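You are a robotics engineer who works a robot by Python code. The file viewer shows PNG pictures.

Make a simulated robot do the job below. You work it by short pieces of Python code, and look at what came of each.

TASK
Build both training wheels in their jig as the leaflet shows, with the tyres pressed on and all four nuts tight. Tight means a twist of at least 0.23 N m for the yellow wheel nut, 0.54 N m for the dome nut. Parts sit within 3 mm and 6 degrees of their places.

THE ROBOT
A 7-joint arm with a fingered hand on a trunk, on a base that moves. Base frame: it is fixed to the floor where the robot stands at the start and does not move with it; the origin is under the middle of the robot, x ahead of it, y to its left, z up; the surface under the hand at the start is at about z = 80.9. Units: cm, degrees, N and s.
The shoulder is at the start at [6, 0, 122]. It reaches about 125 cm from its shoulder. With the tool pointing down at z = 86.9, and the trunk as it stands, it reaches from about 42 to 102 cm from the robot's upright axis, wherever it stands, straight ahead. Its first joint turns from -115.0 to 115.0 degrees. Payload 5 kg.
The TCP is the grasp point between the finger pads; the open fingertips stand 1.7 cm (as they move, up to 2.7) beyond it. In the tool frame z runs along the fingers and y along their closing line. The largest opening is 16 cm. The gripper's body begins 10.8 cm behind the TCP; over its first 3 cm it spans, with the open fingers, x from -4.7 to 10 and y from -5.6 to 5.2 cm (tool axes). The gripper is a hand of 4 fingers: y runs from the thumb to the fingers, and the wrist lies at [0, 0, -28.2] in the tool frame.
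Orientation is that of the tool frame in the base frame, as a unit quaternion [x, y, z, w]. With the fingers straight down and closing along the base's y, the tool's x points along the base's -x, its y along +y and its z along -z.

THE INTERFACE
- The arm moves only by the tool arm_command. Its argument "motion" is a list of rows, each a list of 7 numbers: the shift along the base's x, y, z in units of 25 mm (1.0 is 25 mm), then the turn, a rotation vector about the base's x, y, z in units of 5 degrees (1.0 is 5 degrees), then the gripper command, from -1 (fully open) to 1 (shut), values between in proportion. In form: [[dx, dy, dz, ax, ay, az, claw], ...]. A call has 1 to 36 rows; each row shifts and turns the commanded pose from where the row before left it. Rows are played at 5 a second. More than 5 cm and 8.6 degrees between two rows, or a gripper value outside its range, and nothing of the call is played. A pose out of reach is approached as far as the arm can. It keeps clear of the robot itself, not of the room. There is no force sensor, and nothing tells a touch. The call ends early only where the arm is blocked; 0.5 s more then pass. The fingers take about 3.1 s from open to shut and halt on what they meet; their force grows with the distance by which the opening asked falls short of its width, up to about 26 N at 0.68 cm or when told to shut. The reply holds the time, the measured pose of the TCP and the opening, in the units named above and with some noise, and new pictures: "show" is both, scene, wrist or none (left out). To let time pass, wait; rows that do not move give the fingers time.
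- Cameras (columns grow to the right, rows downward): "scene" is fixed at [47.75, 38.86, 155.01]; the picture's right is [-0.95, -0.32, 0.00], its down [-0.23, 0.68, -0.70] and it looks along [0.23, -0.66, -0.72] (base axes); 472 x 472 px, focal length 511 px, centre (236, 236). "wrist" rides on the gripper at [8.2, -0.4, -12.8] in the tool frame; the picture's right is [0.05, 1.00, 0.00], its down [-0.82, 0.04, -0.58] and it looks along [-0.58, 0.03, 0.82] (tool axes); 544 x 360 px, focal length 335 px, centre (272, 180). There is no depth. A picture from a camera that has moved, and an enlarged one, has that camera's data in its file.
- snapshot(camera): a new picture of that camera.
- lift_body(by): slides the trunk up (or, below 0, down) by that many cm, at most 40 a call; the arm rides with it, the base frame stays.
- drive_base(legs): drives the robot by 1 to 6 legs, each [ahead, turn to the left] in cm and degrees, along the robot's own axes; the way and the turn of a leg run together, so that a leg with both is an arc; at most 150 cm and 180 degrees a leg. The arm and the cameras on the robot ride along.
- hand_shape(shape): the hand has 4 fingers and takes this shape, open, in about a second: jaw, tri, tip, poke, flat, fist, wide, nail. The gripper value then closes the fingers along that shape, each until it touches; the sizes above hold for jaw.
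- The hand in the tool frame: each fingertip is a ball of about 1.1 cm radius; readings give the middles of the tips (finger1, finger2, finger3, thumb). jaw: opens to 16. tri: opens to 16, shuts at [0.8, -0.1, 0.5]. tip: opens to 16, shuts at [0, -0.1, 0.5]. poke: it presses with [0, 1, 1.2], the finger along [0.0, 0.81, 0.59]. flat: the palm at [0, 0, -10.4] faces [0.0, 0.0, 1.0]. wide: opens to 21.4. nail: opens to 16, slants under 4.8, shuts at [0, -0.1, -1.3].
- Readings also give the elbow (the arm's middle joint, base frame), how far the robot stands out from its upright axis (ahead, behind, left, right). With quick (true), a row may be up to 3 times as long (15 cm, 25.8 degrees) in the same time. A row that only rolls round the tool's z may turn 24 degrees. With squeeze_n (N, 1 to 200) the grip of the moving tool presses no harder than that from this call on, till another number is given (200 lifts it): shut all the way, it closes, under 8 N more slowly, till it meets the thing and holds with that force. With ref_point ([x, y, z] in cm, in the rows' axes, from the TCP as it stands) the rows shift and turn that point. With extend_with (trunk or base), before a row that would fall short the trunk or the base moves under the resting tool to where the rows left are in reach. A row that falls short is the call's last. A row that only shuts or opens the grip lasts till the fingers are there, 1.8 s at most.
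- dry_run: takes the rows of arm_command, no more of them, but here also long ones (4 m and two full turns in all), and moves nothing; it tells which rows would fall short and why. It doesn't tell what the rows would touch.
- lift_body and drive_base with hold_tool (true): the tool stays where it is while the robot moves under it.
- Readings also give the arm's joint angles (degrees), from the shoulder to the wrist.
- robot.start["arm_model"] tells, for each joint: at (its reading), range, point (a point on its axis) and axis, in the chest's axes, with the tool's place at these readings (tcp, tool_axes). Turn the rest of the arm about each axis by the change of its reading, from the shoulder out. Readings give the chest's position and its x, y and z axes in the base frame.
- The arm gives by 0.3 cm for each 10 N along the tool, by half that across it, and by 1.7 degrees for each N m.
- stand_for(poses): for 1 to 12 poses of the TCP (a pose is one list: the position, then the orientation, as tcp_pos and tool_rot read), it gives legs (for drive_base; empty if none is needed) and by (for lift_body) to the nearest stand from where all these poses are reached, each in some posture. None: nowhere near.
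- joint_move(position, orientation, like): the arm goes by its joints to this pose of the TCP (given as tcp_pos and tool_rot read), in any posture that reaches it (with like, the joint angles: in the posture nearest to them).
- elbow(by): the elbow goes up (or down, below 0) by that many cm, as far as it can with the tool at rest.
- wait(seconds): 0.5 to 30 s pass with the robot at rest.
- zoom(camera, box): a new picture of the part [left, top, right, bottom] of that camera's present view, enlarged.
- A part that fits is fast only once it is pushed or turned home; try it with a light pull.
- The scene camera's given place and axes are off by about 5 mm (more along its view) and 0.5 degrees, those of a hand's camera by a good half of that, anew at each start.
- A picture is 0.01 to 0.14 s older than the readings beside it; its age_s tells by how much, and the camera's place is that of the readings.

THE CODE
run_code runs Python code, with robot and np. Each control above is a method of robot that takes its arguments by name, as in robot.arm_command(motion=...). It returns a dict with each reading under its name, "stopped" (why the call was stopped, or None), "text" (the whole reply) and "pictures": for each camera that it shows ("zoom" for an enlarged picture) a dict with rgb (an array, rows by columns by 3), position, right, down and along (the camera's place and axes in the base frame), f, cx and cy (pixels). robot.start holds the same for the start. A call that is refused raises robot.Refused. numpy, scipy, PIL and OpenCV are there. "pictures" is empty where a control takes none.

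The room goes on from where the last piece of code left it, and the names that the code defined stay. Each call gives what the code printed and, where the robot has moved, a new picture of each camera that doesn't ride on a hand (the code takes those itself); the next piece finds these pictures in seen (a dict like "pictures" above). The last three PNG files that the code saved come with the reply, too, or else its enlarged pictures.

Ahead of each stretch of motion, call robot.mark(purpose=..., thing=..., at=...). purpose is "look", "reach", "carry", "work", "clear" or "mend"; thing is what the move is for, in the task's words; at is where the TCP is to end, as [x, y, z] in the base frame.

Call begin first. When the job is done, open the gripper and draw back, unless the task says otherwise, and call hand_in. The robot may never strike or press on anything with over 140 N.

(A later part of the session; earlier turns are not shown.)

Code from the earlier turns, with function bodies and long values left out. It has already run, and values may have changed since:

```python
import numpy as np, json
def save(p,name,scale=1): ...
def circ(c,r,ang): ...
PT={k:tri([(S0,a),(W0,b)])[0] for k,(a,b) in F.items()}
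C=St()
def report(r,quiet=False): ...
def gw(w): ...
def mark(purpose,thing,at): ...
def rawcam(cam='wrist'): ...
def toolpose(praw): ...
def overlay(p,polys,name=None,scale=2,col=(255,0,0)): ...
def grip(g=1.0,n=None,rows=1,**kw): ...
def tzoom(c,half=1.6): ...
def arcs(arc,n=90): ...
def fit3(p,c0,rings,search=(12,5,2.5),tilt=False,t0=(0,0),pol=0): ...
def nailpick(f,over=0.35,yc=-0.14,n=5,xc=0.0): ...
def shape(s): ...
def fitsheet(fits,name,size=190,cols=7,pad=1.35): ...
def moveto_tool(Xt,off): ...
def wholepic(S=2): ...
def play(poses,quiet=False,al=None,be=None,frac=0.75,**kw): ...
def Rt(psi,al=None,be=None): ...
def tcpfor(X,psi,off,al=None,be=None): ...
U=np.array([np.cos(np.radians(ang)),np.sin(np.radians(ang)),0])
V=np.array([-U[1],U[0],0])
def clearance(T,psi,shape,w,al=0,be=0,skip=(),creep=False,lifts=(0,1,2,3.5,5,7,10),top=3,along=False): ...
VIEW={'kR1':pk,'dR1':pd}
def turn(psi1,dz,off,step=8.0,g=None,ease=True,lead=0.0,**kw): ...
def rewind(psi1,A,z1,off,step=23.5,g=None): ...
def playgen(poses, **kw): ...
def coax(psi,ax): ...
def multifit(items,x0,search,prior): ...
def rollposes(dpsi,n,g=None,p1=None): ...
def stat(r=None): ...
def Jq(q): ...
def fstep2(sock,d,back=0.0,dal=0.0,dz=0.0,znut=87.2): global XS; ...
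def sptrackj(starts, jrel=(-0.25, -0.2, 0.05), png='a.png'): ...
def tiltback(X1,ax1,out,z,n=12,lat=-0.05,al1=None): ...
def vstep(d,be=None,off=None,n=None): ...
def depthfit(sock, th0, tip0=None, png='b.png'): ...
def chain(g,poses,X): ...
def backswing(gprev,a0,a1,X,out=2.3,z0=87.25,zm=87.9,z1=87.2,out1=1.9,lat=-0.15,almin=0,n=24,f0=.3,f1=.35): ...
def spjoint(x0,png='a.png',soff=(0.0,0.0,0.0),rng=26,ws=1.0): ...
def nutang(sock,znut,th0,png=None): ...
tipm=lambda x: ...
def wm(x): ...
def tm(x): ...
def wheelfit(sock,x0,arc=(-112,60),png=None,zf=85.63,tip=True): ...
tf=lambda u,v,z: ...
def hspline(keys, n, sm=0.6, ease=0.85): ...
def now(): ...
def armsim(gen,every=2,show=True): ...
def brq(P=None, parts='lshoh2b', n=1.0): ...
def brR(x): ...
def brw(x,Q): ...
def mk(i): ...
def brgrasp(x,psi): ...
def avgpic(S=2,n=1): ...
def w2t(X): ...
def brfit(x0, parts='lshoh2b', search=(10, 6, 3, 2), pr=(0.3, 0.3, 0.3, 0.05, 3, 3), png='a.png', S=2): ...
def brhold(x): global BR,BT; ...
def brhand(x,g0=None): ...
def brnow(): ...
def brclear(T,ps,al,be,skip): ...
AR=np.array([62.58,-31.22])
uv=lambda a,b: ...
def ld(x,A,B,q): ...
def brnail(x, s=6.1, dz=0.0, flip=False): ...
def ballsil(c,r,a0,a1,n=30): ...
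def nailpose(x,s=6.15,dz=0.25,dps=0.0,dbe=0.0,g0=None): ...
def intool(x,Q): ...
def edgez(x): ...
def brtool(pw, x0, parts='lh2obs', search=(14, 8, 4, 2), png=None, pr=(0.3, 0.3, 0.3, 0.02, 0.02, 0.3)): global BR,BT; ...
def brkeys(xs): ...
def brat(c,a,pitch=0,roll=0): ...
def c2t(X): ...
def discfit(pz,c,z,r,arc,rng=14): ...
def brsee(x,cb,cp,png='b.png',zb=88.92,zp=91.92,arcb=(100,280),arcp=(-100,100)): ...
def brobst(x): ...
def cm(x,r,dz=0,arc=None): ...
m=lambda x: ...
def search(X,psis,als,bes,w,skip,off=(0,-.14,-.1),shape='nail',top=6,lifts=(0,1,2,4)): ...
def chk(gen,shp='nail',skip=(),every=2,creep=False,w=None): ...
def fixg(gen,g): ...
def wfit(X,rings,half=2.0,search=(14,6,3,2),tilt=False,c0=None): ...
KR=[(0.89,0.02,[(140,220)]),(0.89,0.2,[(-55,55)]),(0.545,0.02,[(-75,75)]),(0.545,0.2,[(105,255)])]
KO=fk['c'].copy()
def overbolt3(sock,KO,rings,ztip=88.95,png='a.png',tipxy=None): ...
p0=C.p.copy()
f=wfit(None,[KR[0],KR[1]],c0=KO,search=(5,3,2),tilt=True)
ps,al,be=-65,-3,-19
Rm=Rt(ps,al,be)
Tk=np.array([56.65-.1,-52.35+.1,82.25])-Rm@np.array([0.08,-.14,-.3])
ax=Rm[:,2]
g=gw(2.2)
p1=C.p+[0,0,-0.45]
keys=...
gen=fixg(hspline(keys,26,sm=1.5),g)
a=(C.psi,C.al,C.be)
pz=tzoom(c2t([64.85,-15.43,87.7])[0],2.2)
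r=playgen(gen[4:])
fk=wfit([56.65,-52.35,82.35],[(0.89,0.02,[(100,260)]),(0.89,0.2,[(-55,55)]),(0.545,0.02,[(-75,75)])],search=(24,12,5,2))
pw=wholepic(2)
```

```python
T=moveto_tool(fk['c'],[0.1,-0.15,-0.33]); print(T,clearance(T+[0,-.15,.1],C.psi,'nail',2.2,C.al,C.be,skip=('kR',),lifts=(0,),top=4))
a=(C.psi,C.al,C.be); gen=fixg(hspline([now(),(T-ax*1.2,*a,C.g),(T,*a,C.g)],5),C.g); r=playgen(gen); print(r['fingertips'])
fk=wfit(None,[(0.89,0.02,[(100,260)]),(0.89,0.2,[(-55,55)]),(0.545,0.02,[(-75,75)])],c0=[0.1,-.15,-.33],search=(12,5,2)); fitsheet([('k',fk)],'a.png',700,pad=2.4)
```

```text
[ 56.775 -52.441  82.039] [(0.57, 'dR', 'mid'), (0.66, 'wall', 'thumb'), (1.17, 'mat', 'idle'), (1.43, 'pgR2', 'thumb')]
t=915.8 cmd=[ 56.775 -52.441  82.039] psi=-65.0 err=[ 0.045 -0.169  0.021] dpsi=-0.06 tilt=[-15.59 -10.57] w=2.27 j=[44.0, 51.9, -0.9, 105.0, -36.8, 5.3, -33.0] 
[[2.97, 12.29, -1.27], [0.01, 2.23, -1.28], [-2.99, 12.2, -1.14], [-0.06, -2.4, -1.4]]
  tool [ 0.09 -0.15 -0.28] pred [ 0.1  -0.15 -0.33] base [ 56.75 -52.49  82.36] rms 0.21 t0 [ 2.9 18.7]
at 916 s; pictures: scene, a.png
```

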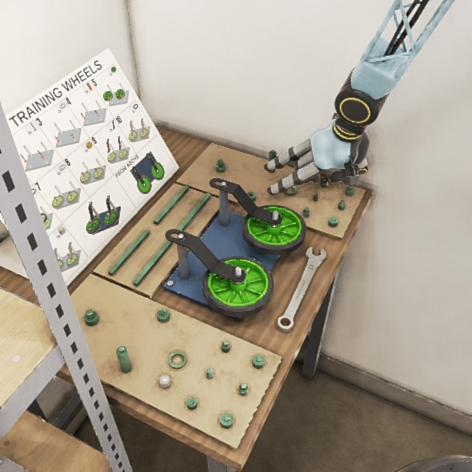

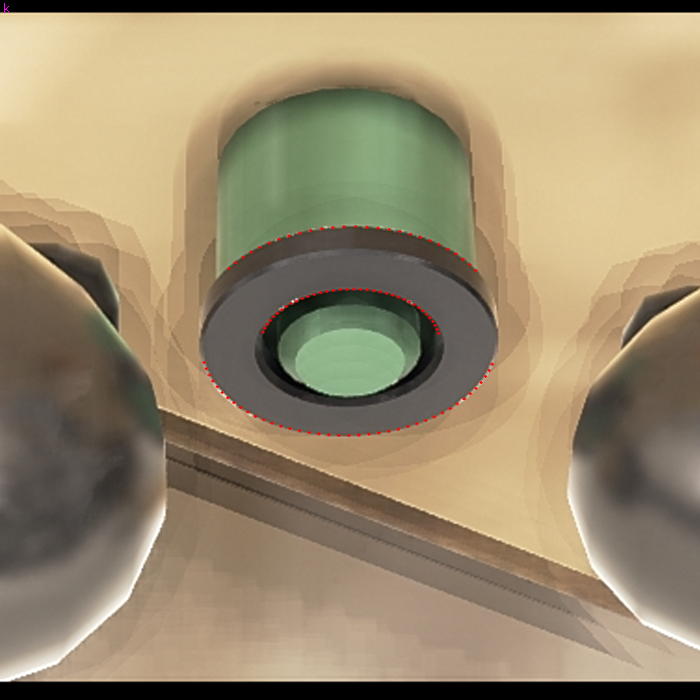

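```python
import inspect, linecache
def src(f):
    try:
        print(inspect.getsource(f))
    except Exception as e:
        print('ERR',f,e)
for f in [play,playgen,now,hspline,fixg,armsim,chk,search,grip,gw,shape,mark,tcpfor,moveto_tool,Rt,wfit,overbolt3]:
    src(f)
print(KR)
```

```text
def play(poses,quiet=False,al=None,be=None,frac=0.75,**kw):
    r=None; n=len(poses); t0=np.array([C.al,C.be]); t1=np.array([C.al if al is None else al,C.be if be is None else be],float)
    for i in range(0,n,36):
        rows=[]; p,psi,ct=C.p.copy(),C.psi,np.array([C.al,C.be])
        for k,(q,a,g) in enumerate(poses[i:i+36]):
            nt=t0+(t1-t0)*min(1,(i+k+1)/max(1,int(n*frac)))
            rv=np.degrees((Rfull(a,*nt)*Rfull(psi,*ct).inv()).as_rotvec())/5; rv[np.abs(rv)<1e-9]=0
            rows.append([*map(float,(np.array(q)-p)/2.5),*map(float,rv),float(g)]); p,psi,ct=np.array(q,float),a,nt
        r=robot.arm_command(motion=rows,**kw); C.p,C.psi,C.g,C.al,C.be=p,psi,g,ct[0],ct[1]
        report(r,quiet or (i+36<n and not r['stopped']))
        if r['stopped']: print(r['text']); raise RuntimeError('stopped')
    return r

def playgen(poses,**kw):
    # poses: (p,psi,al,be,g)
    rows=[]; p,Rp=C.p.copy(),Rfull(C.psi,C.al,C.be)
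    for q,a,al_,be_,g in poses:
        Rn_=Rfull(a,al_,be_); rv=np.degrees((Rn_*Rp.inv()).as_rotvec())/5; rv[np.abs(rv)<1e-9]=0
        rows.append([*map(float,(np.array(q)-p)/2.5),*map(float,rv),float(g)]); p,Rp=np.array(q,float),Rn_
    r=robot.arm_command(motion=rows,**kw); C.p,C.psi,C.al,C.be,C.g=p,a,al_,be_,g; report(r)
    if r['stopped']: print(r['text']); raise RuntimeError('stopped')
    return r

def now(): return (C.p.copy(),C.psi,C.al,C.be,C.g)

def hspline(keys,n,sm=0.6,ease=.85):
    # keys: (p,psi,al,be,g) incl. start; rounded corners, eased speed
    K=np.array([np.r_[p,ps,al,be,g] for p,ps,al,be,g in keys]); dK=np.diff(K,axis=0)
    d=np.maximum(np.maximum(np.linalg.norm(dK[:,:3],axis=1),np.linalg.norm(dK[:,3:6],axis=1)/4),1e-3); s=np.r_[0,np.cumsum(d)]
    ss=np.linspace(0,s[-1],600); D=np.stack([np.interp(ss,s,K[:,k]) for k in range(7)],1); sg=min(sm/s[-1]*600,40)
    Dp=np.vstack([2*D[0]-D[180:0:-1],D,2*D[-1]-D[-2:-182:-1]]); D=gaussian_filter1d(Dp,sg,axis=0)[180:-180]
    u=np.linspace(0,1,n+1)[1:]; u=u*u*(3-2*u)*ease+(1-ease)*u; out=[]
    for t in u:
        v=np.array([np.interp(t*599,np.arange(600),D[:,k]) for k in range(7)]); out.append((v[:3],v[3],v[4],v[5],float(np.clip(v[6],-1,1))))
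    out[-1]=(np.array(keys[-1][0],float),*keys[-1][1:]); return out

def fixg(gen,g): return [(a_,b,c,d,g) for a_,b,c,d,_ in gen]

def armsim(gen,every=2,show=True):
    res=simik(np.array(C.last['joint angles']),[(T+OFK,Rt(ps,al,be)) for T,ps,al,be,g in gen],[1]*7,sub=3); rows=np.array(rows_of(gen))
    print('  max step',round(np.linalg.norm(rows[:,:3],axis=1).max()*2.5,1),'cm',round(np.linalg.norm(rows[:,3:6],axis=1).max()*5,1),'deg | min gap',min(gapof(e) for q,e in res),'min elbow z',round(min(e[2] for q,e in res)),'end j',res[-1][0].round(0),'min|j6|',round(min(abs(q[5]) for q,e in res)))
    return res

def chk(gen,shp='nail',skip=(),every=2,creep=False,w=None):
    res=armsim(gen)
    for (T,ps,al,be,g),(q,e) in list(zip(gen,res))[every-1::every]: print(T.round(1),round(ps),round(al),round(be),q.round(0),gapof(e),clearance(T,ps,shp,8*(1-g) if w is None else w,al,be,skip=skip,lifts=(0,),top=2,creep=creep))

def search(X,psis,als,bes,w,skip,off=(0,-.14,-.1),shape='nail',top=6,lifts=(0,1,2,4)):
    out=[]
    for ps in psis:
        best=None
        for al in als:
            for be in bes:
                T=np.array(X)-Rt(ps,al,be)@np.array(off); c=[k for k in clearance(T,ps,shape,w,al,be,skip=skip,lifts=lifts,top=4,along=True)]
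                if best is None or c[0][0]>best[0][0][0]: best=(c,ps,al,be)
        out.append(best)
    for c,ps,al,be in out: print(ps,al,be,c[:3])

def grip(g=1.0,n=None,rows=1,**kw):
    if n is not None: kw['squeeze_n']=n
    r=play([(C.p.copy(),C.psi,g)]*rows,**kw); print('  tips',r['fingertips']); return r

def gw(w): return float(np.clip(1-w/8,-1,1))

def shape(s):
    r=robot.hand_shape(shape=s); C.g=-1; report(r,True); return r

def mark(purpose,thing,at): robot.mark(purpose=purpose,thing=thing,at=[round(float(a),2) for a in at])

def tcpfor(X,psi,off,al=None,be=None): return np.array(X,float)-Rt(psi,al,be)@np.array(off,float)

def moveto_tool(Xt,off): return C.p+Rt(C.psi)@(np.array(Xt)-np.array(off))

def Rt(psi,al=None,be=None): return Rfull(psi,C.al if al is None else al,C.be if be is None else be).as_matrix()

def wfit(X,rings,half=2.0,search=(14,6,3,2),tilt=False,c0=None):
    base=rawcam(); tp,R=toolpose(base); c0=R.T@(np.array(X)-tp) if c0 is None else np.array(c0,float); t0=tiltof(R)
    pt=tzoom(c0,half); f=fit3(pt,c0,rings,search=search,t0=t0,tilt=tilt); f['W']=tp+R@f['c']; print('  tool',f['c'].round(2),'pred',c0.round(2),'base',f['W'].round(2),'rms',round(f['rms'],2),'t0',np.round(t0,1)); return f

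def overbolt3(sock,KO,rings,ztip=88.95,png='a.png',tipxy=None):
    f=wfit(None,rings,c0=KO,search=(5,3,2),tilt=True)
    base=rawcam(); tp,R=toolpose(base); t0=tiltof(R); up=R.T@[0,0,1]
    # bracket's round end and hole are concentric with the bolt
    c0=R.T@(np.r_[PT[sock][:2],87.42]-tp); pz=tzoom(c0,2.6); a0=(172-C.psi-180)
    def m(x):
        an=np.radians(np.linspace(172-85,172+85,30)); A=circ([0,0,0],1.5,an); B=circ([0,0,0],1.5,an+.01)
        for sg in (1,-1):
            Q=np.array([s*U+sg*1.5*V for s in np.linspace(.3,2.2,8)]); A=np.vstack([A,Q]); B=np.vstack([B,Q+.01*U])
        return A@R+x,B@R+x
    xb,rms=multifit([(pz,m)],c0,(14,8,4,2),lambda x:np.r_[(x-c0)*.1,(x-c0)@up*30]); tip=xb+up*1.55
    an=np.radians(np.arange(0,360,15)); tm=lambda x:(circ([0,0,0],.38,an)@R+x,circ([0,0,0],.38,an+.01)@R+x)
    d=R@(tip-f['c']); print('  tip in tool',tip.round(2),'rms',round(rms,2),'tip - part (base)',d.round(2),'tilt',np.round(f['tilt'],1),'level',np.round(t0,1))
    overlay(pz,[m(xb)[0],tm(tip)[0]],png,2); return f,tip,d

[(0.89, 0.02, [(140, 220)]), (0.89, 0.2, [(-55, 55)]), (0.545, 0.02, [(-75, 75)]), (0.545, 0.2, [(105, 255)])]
at 916 s; pictures: none, as the robot has not moved
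```

```python
r=playgen([(C.p.copy(),C.psi,C.al,C.be,1.0)]*2,squeeze_n=5)
print(r['fingertips'], r['opening'] if 'opening' in r else r.keys())
f=wfit(None,KR,c0=[.1,-.17,-.27],tilt=True); print(f['tilt'])
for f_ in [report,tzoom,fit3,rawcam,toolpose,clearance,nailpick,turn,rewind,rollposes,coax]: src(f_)
```

```text
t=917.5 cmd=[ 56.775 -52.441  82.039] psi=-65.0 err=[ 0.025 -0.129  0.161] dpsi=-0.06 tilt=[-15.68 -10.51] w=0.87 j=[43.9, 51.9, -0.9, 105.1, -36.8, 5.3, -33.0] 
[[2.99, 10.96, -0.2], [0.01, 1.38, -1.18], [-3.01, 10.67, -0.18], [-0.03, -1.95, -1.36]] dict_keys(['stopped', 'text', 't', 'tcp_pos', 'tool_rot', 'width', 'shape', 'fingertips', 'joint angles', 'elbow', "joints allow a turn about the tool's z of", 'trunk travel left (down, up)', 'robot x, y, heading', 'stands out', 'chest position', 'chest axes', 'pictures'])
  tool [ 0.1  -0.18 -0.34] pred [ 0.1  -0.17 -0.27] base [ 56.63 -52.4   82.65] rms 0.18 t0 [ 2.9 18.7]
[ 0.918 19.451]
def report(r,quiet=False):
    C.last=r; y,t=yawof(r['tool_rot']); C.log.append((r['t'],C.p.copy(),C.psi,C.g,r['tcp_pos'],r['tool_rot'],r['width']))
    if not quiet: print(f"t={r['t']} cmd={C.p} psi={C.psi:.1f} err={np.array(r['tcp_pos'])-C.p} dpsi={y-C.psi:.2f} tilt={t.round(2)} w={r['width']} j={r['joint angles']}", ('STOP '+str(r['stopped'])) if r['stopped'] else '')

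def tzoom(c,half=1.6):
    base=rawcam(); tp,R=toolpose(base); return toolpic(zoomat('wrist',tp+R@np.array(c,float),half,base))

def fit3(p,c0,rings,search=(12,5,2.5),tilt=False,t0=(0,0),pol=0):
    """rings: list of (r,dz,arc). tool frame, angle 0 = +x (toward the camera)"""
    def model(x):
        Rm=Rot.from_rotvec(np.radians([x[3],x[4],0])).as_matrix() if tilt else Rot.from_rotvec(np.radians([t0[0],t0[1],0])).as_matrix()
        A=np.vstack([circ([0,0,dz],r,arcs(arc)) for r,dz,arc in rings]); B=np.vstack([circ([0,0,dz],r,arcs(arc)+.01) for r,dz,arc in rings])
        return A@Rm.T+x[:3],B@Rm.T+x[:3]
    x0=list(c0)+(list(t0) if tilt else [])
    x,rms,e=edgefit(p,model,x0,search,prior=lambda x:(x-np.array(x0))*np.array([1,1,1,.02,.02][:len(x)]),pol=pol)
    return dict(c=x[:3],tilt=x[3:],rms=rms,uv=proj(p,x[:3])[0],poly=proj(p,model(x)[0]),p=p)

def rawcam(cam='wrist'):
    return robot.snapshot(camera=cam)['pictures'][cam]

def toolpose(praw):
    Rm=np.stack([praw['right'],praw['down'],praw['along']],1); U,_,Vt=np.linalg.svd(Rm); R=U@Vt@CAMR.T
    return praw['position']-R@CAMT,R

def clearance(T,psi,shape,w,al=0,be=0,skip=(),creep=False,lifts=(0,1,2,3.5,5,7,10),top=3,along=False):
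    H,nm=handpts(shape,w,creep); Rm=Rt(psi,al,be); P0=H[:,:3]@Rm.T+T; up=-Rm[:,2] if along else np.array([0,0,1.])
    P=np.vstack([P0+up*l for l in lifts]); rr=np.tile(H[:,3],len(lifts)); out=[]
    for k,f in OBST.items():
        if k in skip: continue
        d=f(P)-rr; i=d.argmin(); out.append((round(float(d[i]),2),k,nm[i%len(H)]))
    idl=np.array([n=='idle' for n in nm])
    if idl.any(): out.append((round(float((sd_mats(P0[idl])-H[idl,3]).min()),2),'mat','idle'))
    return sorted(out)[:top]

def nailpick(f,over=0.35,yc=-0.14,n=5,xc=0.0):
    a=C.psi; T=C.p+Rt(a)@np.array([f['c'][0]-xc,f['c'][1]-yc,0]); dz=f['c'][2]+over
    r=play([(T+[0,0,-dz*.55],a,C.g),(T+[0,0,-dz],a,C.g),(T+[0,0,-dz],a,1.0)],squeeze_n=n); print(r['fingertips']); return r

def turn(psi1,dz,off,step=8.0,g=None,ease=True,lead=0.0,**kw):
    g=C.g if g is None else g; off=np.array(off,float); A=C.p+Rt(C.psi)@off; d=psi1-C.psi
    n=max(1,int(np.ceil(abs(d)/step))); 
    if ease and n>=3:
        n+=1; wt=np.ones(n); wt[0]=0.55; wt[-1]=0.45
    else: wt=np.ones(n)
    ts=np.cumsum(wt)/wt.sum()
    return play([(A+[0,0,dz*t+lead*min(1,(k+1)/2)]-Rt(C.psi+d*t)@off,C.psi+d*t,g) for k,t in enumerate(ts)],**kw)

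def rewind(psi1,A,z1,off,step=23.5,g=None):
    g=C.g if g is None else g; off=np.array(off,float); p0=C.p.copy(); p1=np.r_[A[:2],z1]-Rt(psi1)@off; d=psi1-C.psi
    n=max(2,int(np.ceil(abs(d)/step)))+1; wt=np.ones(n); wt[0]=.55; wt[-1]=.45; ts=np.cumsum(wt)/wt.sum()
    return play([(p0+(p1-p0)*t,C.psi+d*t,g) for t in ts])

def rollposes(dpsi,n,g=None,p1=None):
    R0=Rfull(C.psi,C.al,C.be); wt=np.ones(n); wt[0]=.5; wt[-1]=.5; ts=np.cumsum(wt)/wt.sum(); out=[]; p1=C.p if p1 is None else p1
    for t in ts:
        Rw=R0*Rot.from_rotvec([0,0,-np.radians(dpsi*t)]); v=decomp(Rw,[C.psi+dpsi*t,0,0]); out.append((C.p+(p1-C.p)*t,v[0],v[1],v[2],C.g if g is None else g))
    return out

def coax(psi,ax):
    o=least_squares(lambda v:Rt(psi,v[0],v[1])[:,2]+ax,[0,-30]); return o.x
at 917 s; pictures: scene, 4792_zoom.png
```

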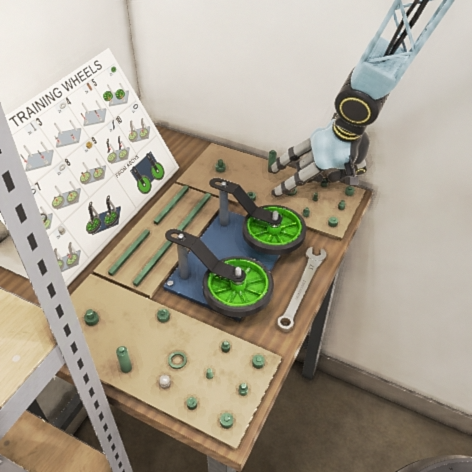

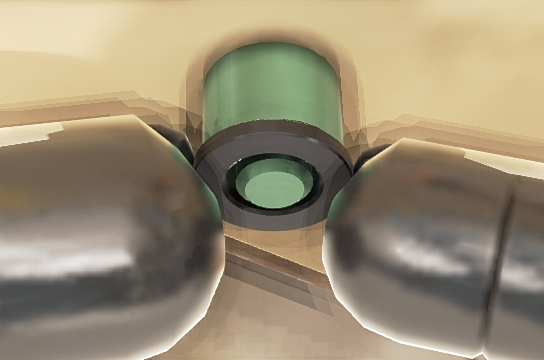

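```python
ks=sorted([k for k in linecache.cache if k.startswith('code')],key=lambda s:int(''.join(c for c in s if c.isdigit())))
KO=f['c'].copy()
for ps in (-40,-30,-20,-10,0,10):
    Tb=np.r_[AR,87.7]-Rt(ps,-3,-19)@KO; print(ps,clearance(Tb,ps,'nail',2.2,-3,-19,creep=True,lifts=(0,2),top=4))
ps,al,be=-15,-3,-19; Tb=np.r_[AR,89.8]-Rt(ps,al,be)@KO; p0=C.p.copy(); zt=Rt(C.psi)[:,2]; a=(C.psi,C.al,C.be)
keys=[(p0+[0,0,.6],*a,1),(p0+[0,0,.6]-zt*5,*a,1),(np.array([57.5,-45,92.5]),-48,al,be,1),(Tb+[-1,-3,4.0],ps-5,al,be,1),(Tb+[0,0,2.0],ps,al,be,1),(Tb,ps,al,be,1)]
gen=[(p0+[0,0,.25],*a,1.),(p0+[0,0,.6],*a,1.)]+fixg(hspline(keys,20,sm=1.2),1.0); chk(gen,creep=True,w=1,skip=('kR',))
```

```text
-40 [(-0.12, 'wheelL', 'creep'), (-0.01, 'bkR', 'thumb'), (0.14, 'wheelR', 'thumb'), (1.26, 'bkL', 'idle')]
-30 [(-0.18, 'wheelL', 'creep'), (0.04, 'bkR', 'thumb'), (0.12, 'wheelR', 'thumb'), (0.84, 'bkL', 'idle')]
-20 [(-0.18, 'wheelL', 'creep'), (0.09, 'bkR', 'thumb'), (0.1, 'wheelR', 'thumb'), (0.75, 'bkL', 'idle')]
-10 [(-0.18, 'wheelL', 'creep'), (0.08, 'wheelR', 'thumb'), (0.13, 'bkR', 'thumb'), (1.55, 'bkL', 'idle')]
0 [(0.06, 'wheelR', 'thumb'), (0.14, 'bkR', 'thumb'), (0.4, 'wheelL', 'creep'), (2.36, 'bkL', 'idle')]
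10 [(0.04, 'wheelR', 'thumb'), (0.12, 'bkR', 'thumb'), (1.78, 'wheelL', 'creep'), (2.42, 'bkL', 'idle')]
  max step 2.2 cm 5.2 deg | min gap 24.6 min elbow z 150 end j [ 51.  43.  23. 118. -52.   7. -61.] min|j6| 5
[ 56.8 -52.4  82.6] -65 -3 -19 [ 44.  51.  -0. 105. -37.   6. -33.] 25.0 [(-0.02, 'ringR', 'creep'), (0.94, 'wall', 'thumb')]
[ 56.6 -52.1  83.8] -65 -3 -19 [ 45.  50.  -0. 106. -37.   6. -33.] 25.3 [(0.91, 'ringR', 'creep'), (1.23, 'wall', 'thumb')]
[ 56.1 -51.4  86. ] -65 -3 -19 [ 45.  47.   1. 108. -37.   7. -34.] 25.9 [(1.85, 'wall', 'thumb'), (2.85, 'supR', 'creep')]
[ 56.3 -49.6  88.6] -61 -3 -19 [ 47.  44.   4. 111. -38.   8. -36.] 26.3 [(3.22, 'wall', 'thumb'), (4.0, 'wheelR', 'creep')]
[ 57.1 -46.6  91.2] -52 -3 -19 [ 50.  41.   9. 113. -41.   9. -42.] 26.3 [(3.6, 'wheelR', 'creep'), (4.47, 'bkR', 'idle')]
[ 58.3 -43.   92.7] -43 -3 -19 [ 53.  39.  15. 116. -43.  10. -48.] 26.0 [(2.15, 'wheelR', 'creep'), (3.53, 'bkR', 'creep')]
[ 59.9 -39.   93.1] -33 -3 -19 [ 55.  39.  21. 117. -46.  10. -54.] 25.5 [(2.46, 'wheelR', 'creep'), (3.45, 'bkR', 'creep')]
[ 61.4 -35.3  93.4] -23 -3 -19 [ 57.  39.  26. 118. -48.  11. -60.] 24.7 [(4.66, 'wheelR', 'mid'), (4.95, 'bkR', 'creep')]
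[ 62.4 -32.4  92.4] -17 -3 -19 [ 56.  41.  27. 118. -50.  11. -62.] 24.8 [(3.39, 'wheelR', 'mid'), (4.65, 'wheelL', 'idle')]
[ 62.8 -31.2  90.6] -15 -3 -19 [ 53.  42.  25. 118. -51.   8. -61.] 25.4 [(1.65, 'wheelR', 'thumb'), (2.71, 'wheelL', 'idle')]
[ 62.8 -31.1  89.5] -15 -3 -19 [ 51.  43.  23. 118. -52.   7. -61.] 25.8 [(0.56, 'wheelR', 'thumb'), (1.92, 'wheelL', 'creep')]
at 917 s; pictures: none, as the robot has not moved
```

```python
ps,al,be=8,-3,-19; Tb=np.r_[AR,89.8]-Rt(ps,al,be)@KO
keys=[(p0+[0,0,.6],*a,1),(p0+[0,0,.6]-zt*5,*a,1),(np.array([57.5,-45,93]),-44,al,be,1),(Tb+[-1,-3,4.0],ps-8,al,be,1),(Tb+[0,0,2.0],ps,al,be,1),(Tb,ps,al,be,1)]
gen=[(p0+[0,0,.25],*a,1.),(p0+[0,0,.6],*a,1.)]+fixg(hspline(keys,20,sm=1.2),1.0); chk(gen,creep=True,w=1,skip=('kR',),every=3)
mark('carry','black washer',Tb-[0,0,1.65]); r=playgen(gen); stat(); print(r['fingertips'])
f,tip,d=overbolt3('sockR',KO,KR)
```

```text
max step 2.2 cm 8.2 deg | min gap 15.2 min elbow z 150 end j [ 69.  51.  43. 115. -55.  19. -88.] min|j6| 5
[ 56.7 -52.3  83. ] -65 -3 -19 [ 44.  51.  -0. 106. -37.   6. -33.] 25.1 [(0.27, 'ringR', 'creep'), (1.04, 'wall', 'thumb')]
[ 56.1 -51.4  86.1] -65 -3 -19 [ 45.  47.   1. 108. -37.   7. -34.] 25.9 [(1.85, 'wall', 'thumb'), (2.88, 'supR', 'creep')]
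[ 56.6 -48.2  90.1] -55 -3 -19 [ 50.  42.   8. 112. -40.   9. -41.] 25.7 [(3.25, 'wheelR', 'creep'), (4.0, 'wall', 'thumb')]
[ 58.2 -43.1  93.1] -36 -3 -19 [ 59.  40.  21. 115. -45.  11. -55.] 23.4 [(2.42, 'wheelR', 'creep'), (3.9, 'bkR', 'creep')]
[ 60.6 -37.1  93.4] -12 -3 -19 [ 69.  44.  37. 116. -49.  16. -74.] 18.7 [(4.62, 'wheelR', 'creep'), (5.16, 'bkR', 'creep')]
[ 62.3 -32.4  92.4] 4 -3 -19 [ 71.  49.  45. 115. -52.  21. -87.] 15.6 [(3.42, 'wheelR', 'mid'), (5.1, 'bkR', 'mid')]
[ 62.7 -31.   89.9] 8 -3 -19 [ 69.  51.  43. 115. -54.  20. -89.] 15.2 [(0.93, 'wheelR', 'thumb'), (2.49, 'bkR', 'thumb')]
t=922.4 cmd=[ 62.754 -31.001  89.521] psi=8.0 err=[-0.164 -0.139  0.159] dpsi=-0.09 tilt=[  5.79 -18.28] w=0.82 j=[70.0, 51.7, 43.9, 115.2, -55.9, 19.6, -87.4] 
  elbow [23.02, -37.76, 150.51] wall gap 14.6 chest [-0.02, 0.04, 122.05] out [65.6, 31.0, 35.0, 46.3]
[[3.06, 10.53, 0.04], [0.01, 1.38, -1.18], [-3.0, 10.02, 0.12], [0.1, -1.96, -1.3]]
  tool [ 0.15 -0.18 -0.39] pred [ 0.1  -0.18 -0.34] base [ 62.64 -31.26  90.  ] rms 0.2 t0 [ 3.2 19. ]
  tip in tool [ 0.42 -0.19  0.61] rms 0.19 tip - part (base) [ 0.07  0.06 -1.04] tilt [ 0.8 20. ] level [ 3.2 19. ]
at 922 s; pictures: scene, a.png
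```

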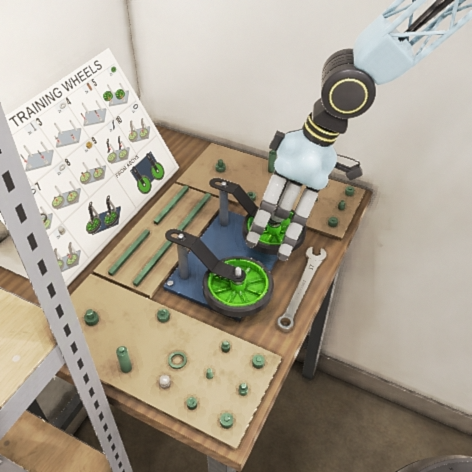

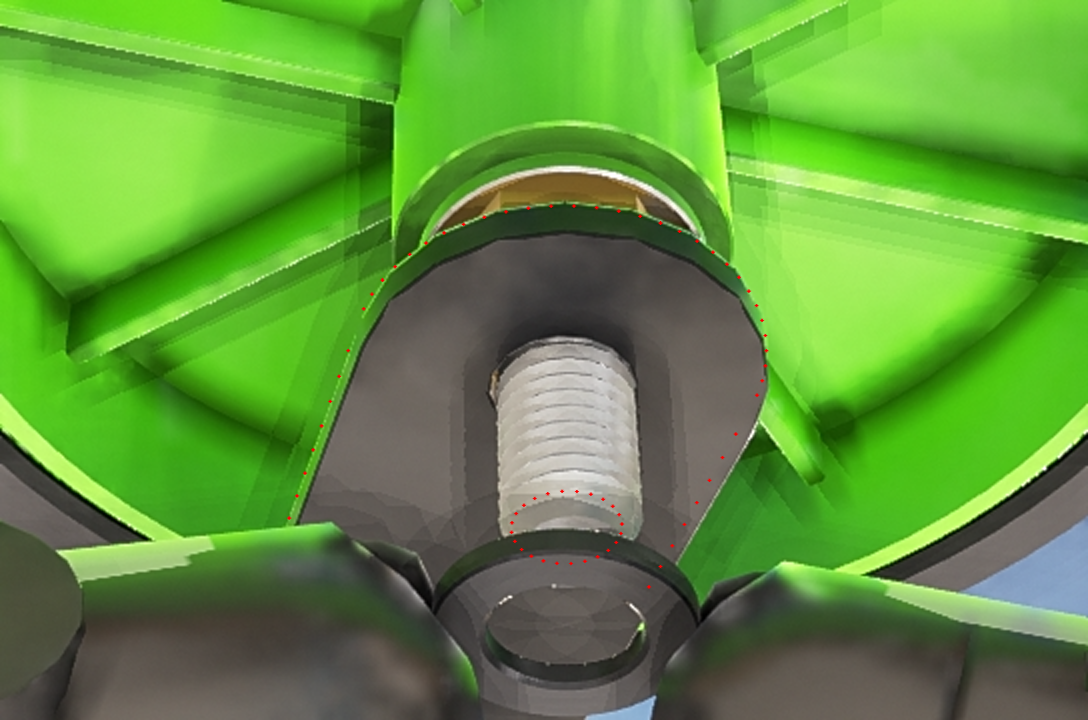

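```python
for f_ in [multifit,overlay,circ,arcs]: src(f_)
def boltfit(sock,png='a.png',c0=None,srch=(14,8,4,2),half=2.6):
    base=rawcam(); tp,R=toolpose(base); up=R.T@[0,0,1]
    c0=R.T@(np.r_[PT[sock][:2],87.42]-tp) if c0 is None else np.array(c0); pz=tzoom(c0,half)
    cam=base['position'][:2]-PT[sock][:2]; ac=np.degrees(np.arctan2(cam[1],cam[0])); ac=172+((ac-172+180)%360-180)
    def m(x):
        an=np.radians(np.linspace(172-85,172+85,30)); A=circ([0,0,0],1.5,an); B=circ([0,0,0],1.5,an+.01)
        an=np.radians(np.linspace(max(87,ac-50),min(257,ac+50),20)); A=np.vstack([A,circ([0,0,-.3],1.5,an)]); B=np.vstack([B,circ([0,0,-.3],1.5,an+.01)])
        for sg in (1,-1):
            Q=np.array([s*U+sg*1.5*V for s in np.linspace(.3,1.6,6)]); A=np.vstack([A,Q]); B=np.vstack([B,Q+.01*U])
        return A@R+x,B@R+x
    xb,rms=multifit([(pz,m)],c0,srch,lambda x:np.r_[(x-c0)*.1,(x-c0)@up*3]); tip=xb+up*1.55
    an=np.radians(np.arange(0,360,15)); ex=[circ([0,0,1.55],.38,an)@R+xb,circ([0,0,1.43],.5,an)@R+xb,circ([0,0,0],.53,an)@R+xb]
    print('  bracket hole (tool)',xb.round(2),'base',(tp+R@xb).round(2),'rms',round(rms,2)); overlay(pz,[m(xb)[0]]+ex,png,2); return xb,tip,R
base=rawcam(); tp,R=toolpose(base)
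xb,tip,R=boltfit('sockR',c0=R.T@(np.r_[62.9,-31.25,87.42]-tp),srch=(8,4,2)); print(R@(tip-f['c']))
```

```text
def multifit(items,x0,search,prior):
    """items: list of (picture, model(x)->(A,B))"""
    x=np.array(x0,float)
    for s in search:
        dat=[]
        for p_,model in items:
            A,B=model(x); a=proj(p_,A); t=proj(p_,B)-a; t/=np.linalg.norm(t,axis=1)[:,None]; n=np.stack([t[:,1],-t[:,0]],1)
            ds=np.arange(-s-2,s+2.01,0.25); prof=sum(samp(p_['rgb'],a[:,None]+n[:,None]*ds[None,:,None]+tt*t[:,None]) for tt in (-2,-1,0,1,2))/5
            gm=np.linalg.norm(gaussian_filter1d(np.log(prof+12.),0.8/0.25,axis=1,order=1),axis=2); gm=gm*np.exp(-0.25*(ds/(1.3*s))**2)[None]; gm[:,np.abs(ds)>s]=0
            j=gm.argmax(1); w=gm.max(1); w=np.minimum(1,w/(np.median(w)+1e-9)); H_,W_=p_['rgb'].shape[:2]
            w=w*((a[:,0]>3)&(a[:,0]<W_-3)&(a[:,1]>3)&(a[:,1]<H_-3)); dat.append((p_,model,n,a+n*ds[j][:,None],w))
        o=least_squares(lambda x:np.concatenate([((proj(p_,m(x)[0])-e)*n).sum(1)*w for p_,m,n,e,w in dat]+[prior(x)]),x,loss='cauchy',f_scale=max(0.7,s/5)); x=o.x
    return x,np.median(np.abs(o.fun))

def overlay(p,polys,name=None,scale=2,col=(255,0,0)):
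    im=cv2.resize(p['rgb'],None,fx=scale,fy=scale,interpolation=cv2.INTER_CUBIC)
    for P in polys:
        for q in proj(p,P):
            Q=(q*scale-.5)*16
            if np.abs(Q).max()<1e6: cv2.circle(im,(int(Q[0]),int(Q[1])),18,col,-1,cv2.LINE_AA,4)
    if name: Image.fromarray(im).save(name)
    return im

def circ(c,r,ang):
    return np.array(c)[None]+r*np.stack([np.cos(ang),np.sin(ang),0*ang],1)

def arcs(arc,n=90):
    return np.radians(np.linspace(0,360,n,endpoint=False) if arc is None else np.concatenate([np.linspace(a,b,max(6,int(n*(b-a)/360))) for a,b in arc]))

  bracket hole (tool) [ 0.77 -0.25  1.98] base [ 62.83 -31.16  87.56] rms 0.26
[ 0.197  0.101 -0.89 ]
at 922 s; pictures: a.png
```

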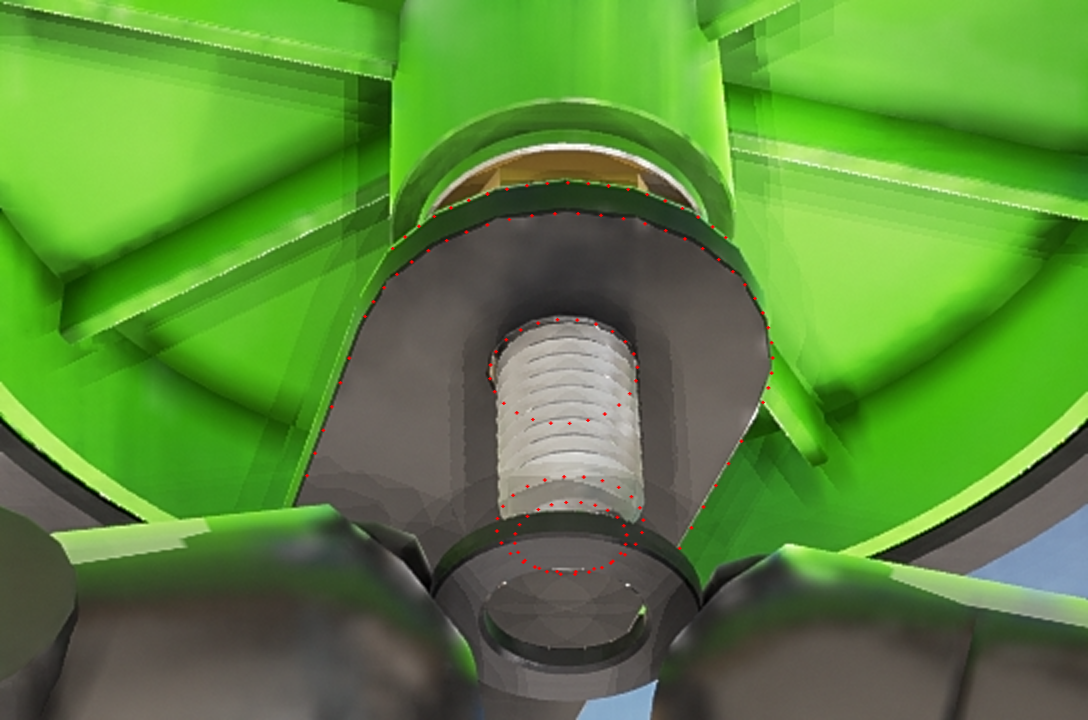

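```python
a=(C.psi,C.al,C.be); p0=C.p.copy(); dd=np.array([0.17,0.09,0])
r=playgen([(p0+dd*.6+[0,0,-.25],*a,1.0),(p0+dd+[0,0,-.5],*a,1.0),(p0+dd+[0,0,-.65],*a,1.0)]); print(r['fingertips'])
f=wfit(None,KR,c0=KO,search=(5,3,2),tilt=True); print(f['tilt'])
xb,tip,R=boltfit('sockR',c0=xb+R.T@(-dd+[0,0,.65]),srch=(8,4,2),half=2.2); print(R@(tip-f['c']))
```

```text
t=923.4 cmd=[ 62.924 -30.911  88.871] psi=8.0 err=[ 0.076 -0.059  0.139] dpsi=-0.09 tilt=[  5.79 -18.28] w=0.81 j=[69.3, 52.1, 43.0, 114.9, -56.3, 19.0, -86.9] 
[[3.06, 10.53, 0.04], [0.01, 1.38, -1.18], [-3.0, 10.02, 0.12], [0.1, -1.96, -1.3]]
  tool [ 0.2  -0.19 -0.59] pred [ 0.1  -0.18 -0.34] base [ 62.77 -31.33  89.44] rms 0.32 t0 [ 3.1 19. ]
[-0.721 20.953]
  bracket hole (tool) [ 0.74 -0.33  1.24] base [ 62.87 -31.35  87.53] rms 0.28
[ 0.104 -0.024 -0.358]
at 923 s; pictures: scene, a.png
```

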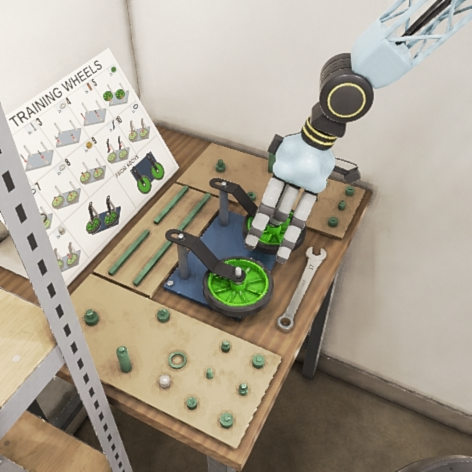

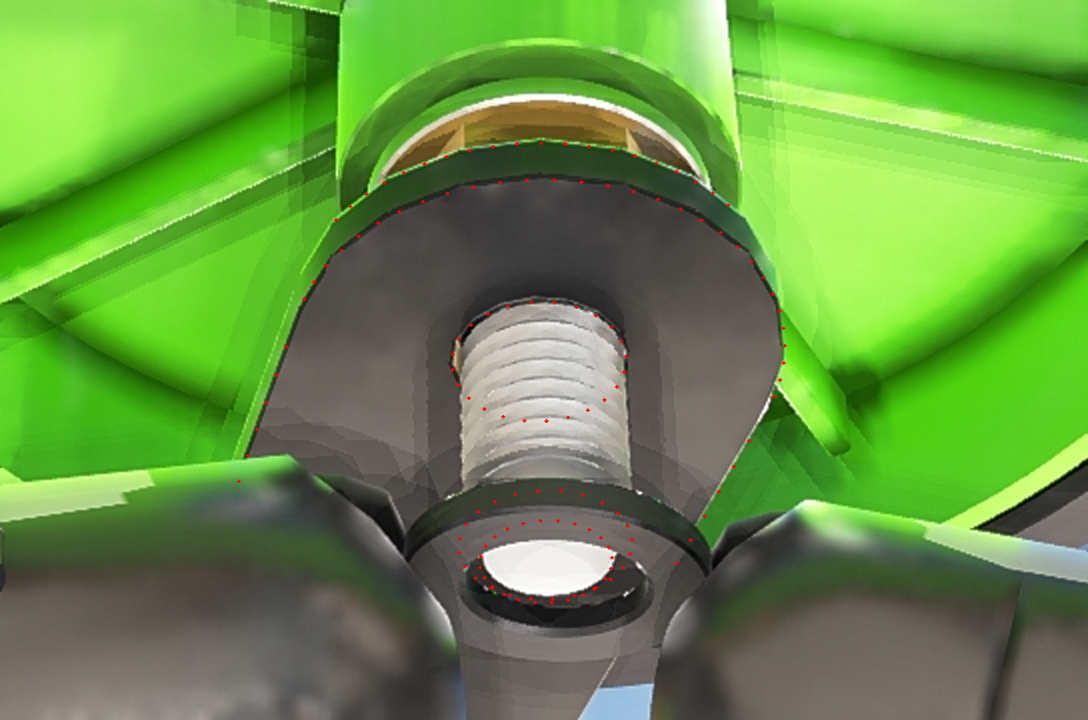

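```python
p0=C.p.copy(); dd=Rt(C.psi,0,0)@np.array([-0.03,-0.05,0])
r=playgen([(p0+dd+[0,0,-dz],*a,1.0) for dz in (0.2,0.4,0.6)]); print(r['fingertips'])
f=wfit(None,[KR[0],KR[1]],c0=KO,search=(5,3,2),tilt=True); print(f['tilt']); save(f['p'],'a.png',1.8)
```

```text
t=924.3 cmd=[ 62.961 -30.956  88.271] psi=8.0 err=[-0.001 -0.254  0.419] dpsi=-0.09 tilt=[  5.79 -18.28] w=0.84 j=[68.9, 52.4, 42.4, 114.7, -56.6, 18.6, -86.7] 
[[3.06, 10.53, 0.04], [0.01, 1.38, -1.18], [-3.0, 10.02, 0.12], [-0.03, -1.86, -1.44]]
  tool [ 0.15 -0.18 -0.43] pred [ 0.1  -0.18 -0.34] base [ 62.8  -31.2   88.91] rms 0.34 t0 [ 3.1 19. ]
[ 0.467 15.051]
at 924 s; pictures: scene, a.png
```

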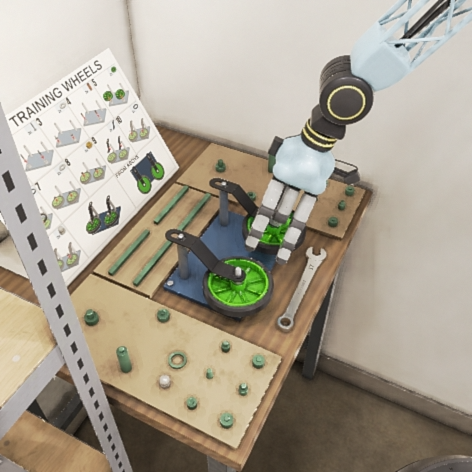

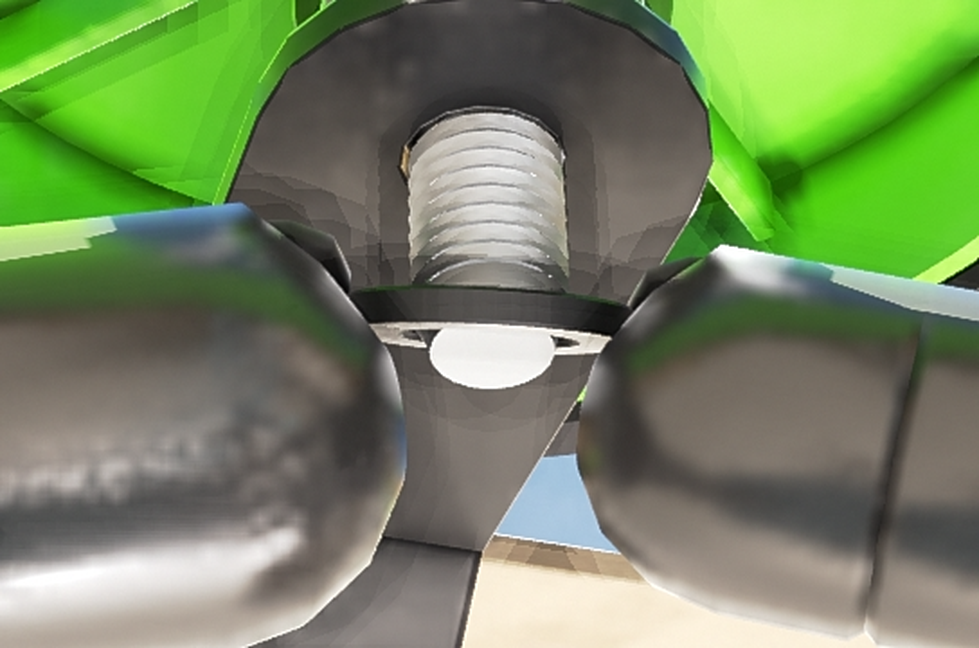

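```python
mark('mend','black washer',C.p+[-.3,0,-.9])
p0=C.p.copy(); xc=Rt(C.psi,0,0)[:,0]
r=playgen([(p0+xc*0.12+[0,0,.12],*a,1.0),(p0+xc*0.3+[0,0,.15],*a,1.0)]); print(r['fingertips'])
save(tzoom(KO,2.0),'a.png',1.8)
```

```text
t=924.9 cmd=[ 62.664 -30.998  88.421] psi=8.0 err=[-0.004 -0.292  0.149] dpsi=-0.09 tilt=[  5.79 -18.28] w=0.83 j=[69.1, 52.3, 42.5, 115.0, -56.6, 18.6, -86.9] 
[[3.06, 10.53, 0.04], [0.01, 1.38, -1.18], [-3.0, 10.02, 0.12], [-0.03, -1.86, -1.44]]
at 925 s; pictures: scene, a.png
```

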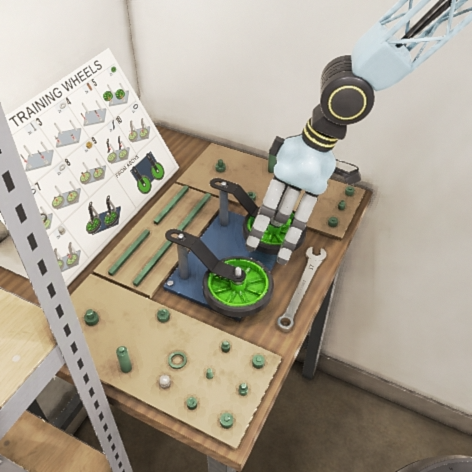

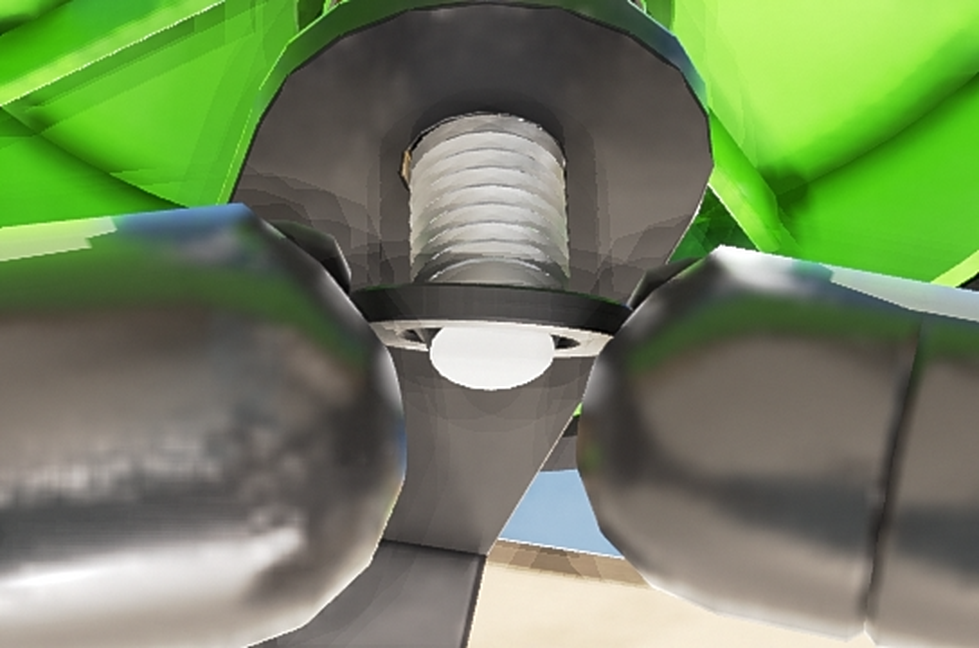

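```python
mark('carry','black washer',C.p+[0,0,-.5])
p0=C.p.copy()
r=playgen([(p0+[0,0,-.25],*a,1.0),(p0+[0,0,-.5],*a,1.0)]); print(r['fingertips'])
save(tzoom(KO,2.0),'a.png',1.8)
```

```text
t=925.6 cmd=[ 62.664 -30.998  87.921] psi=8.0 err=[ 0.046 -0.122  0.139] dpsi=-0.20 tilt=[  5.77 -18.29] w=0.82 j=[68.6, 52.5, 41.7, 115.0, -57.0, 17.9, -86.5] 
[[3.06, 10.53, 0.04], [0.01, 1.38, -1.18], [-3.0, 10.02, 0.12], [-0.03, -1.86, -1.44]]
at 926 s; pictures: scene, a.png
```

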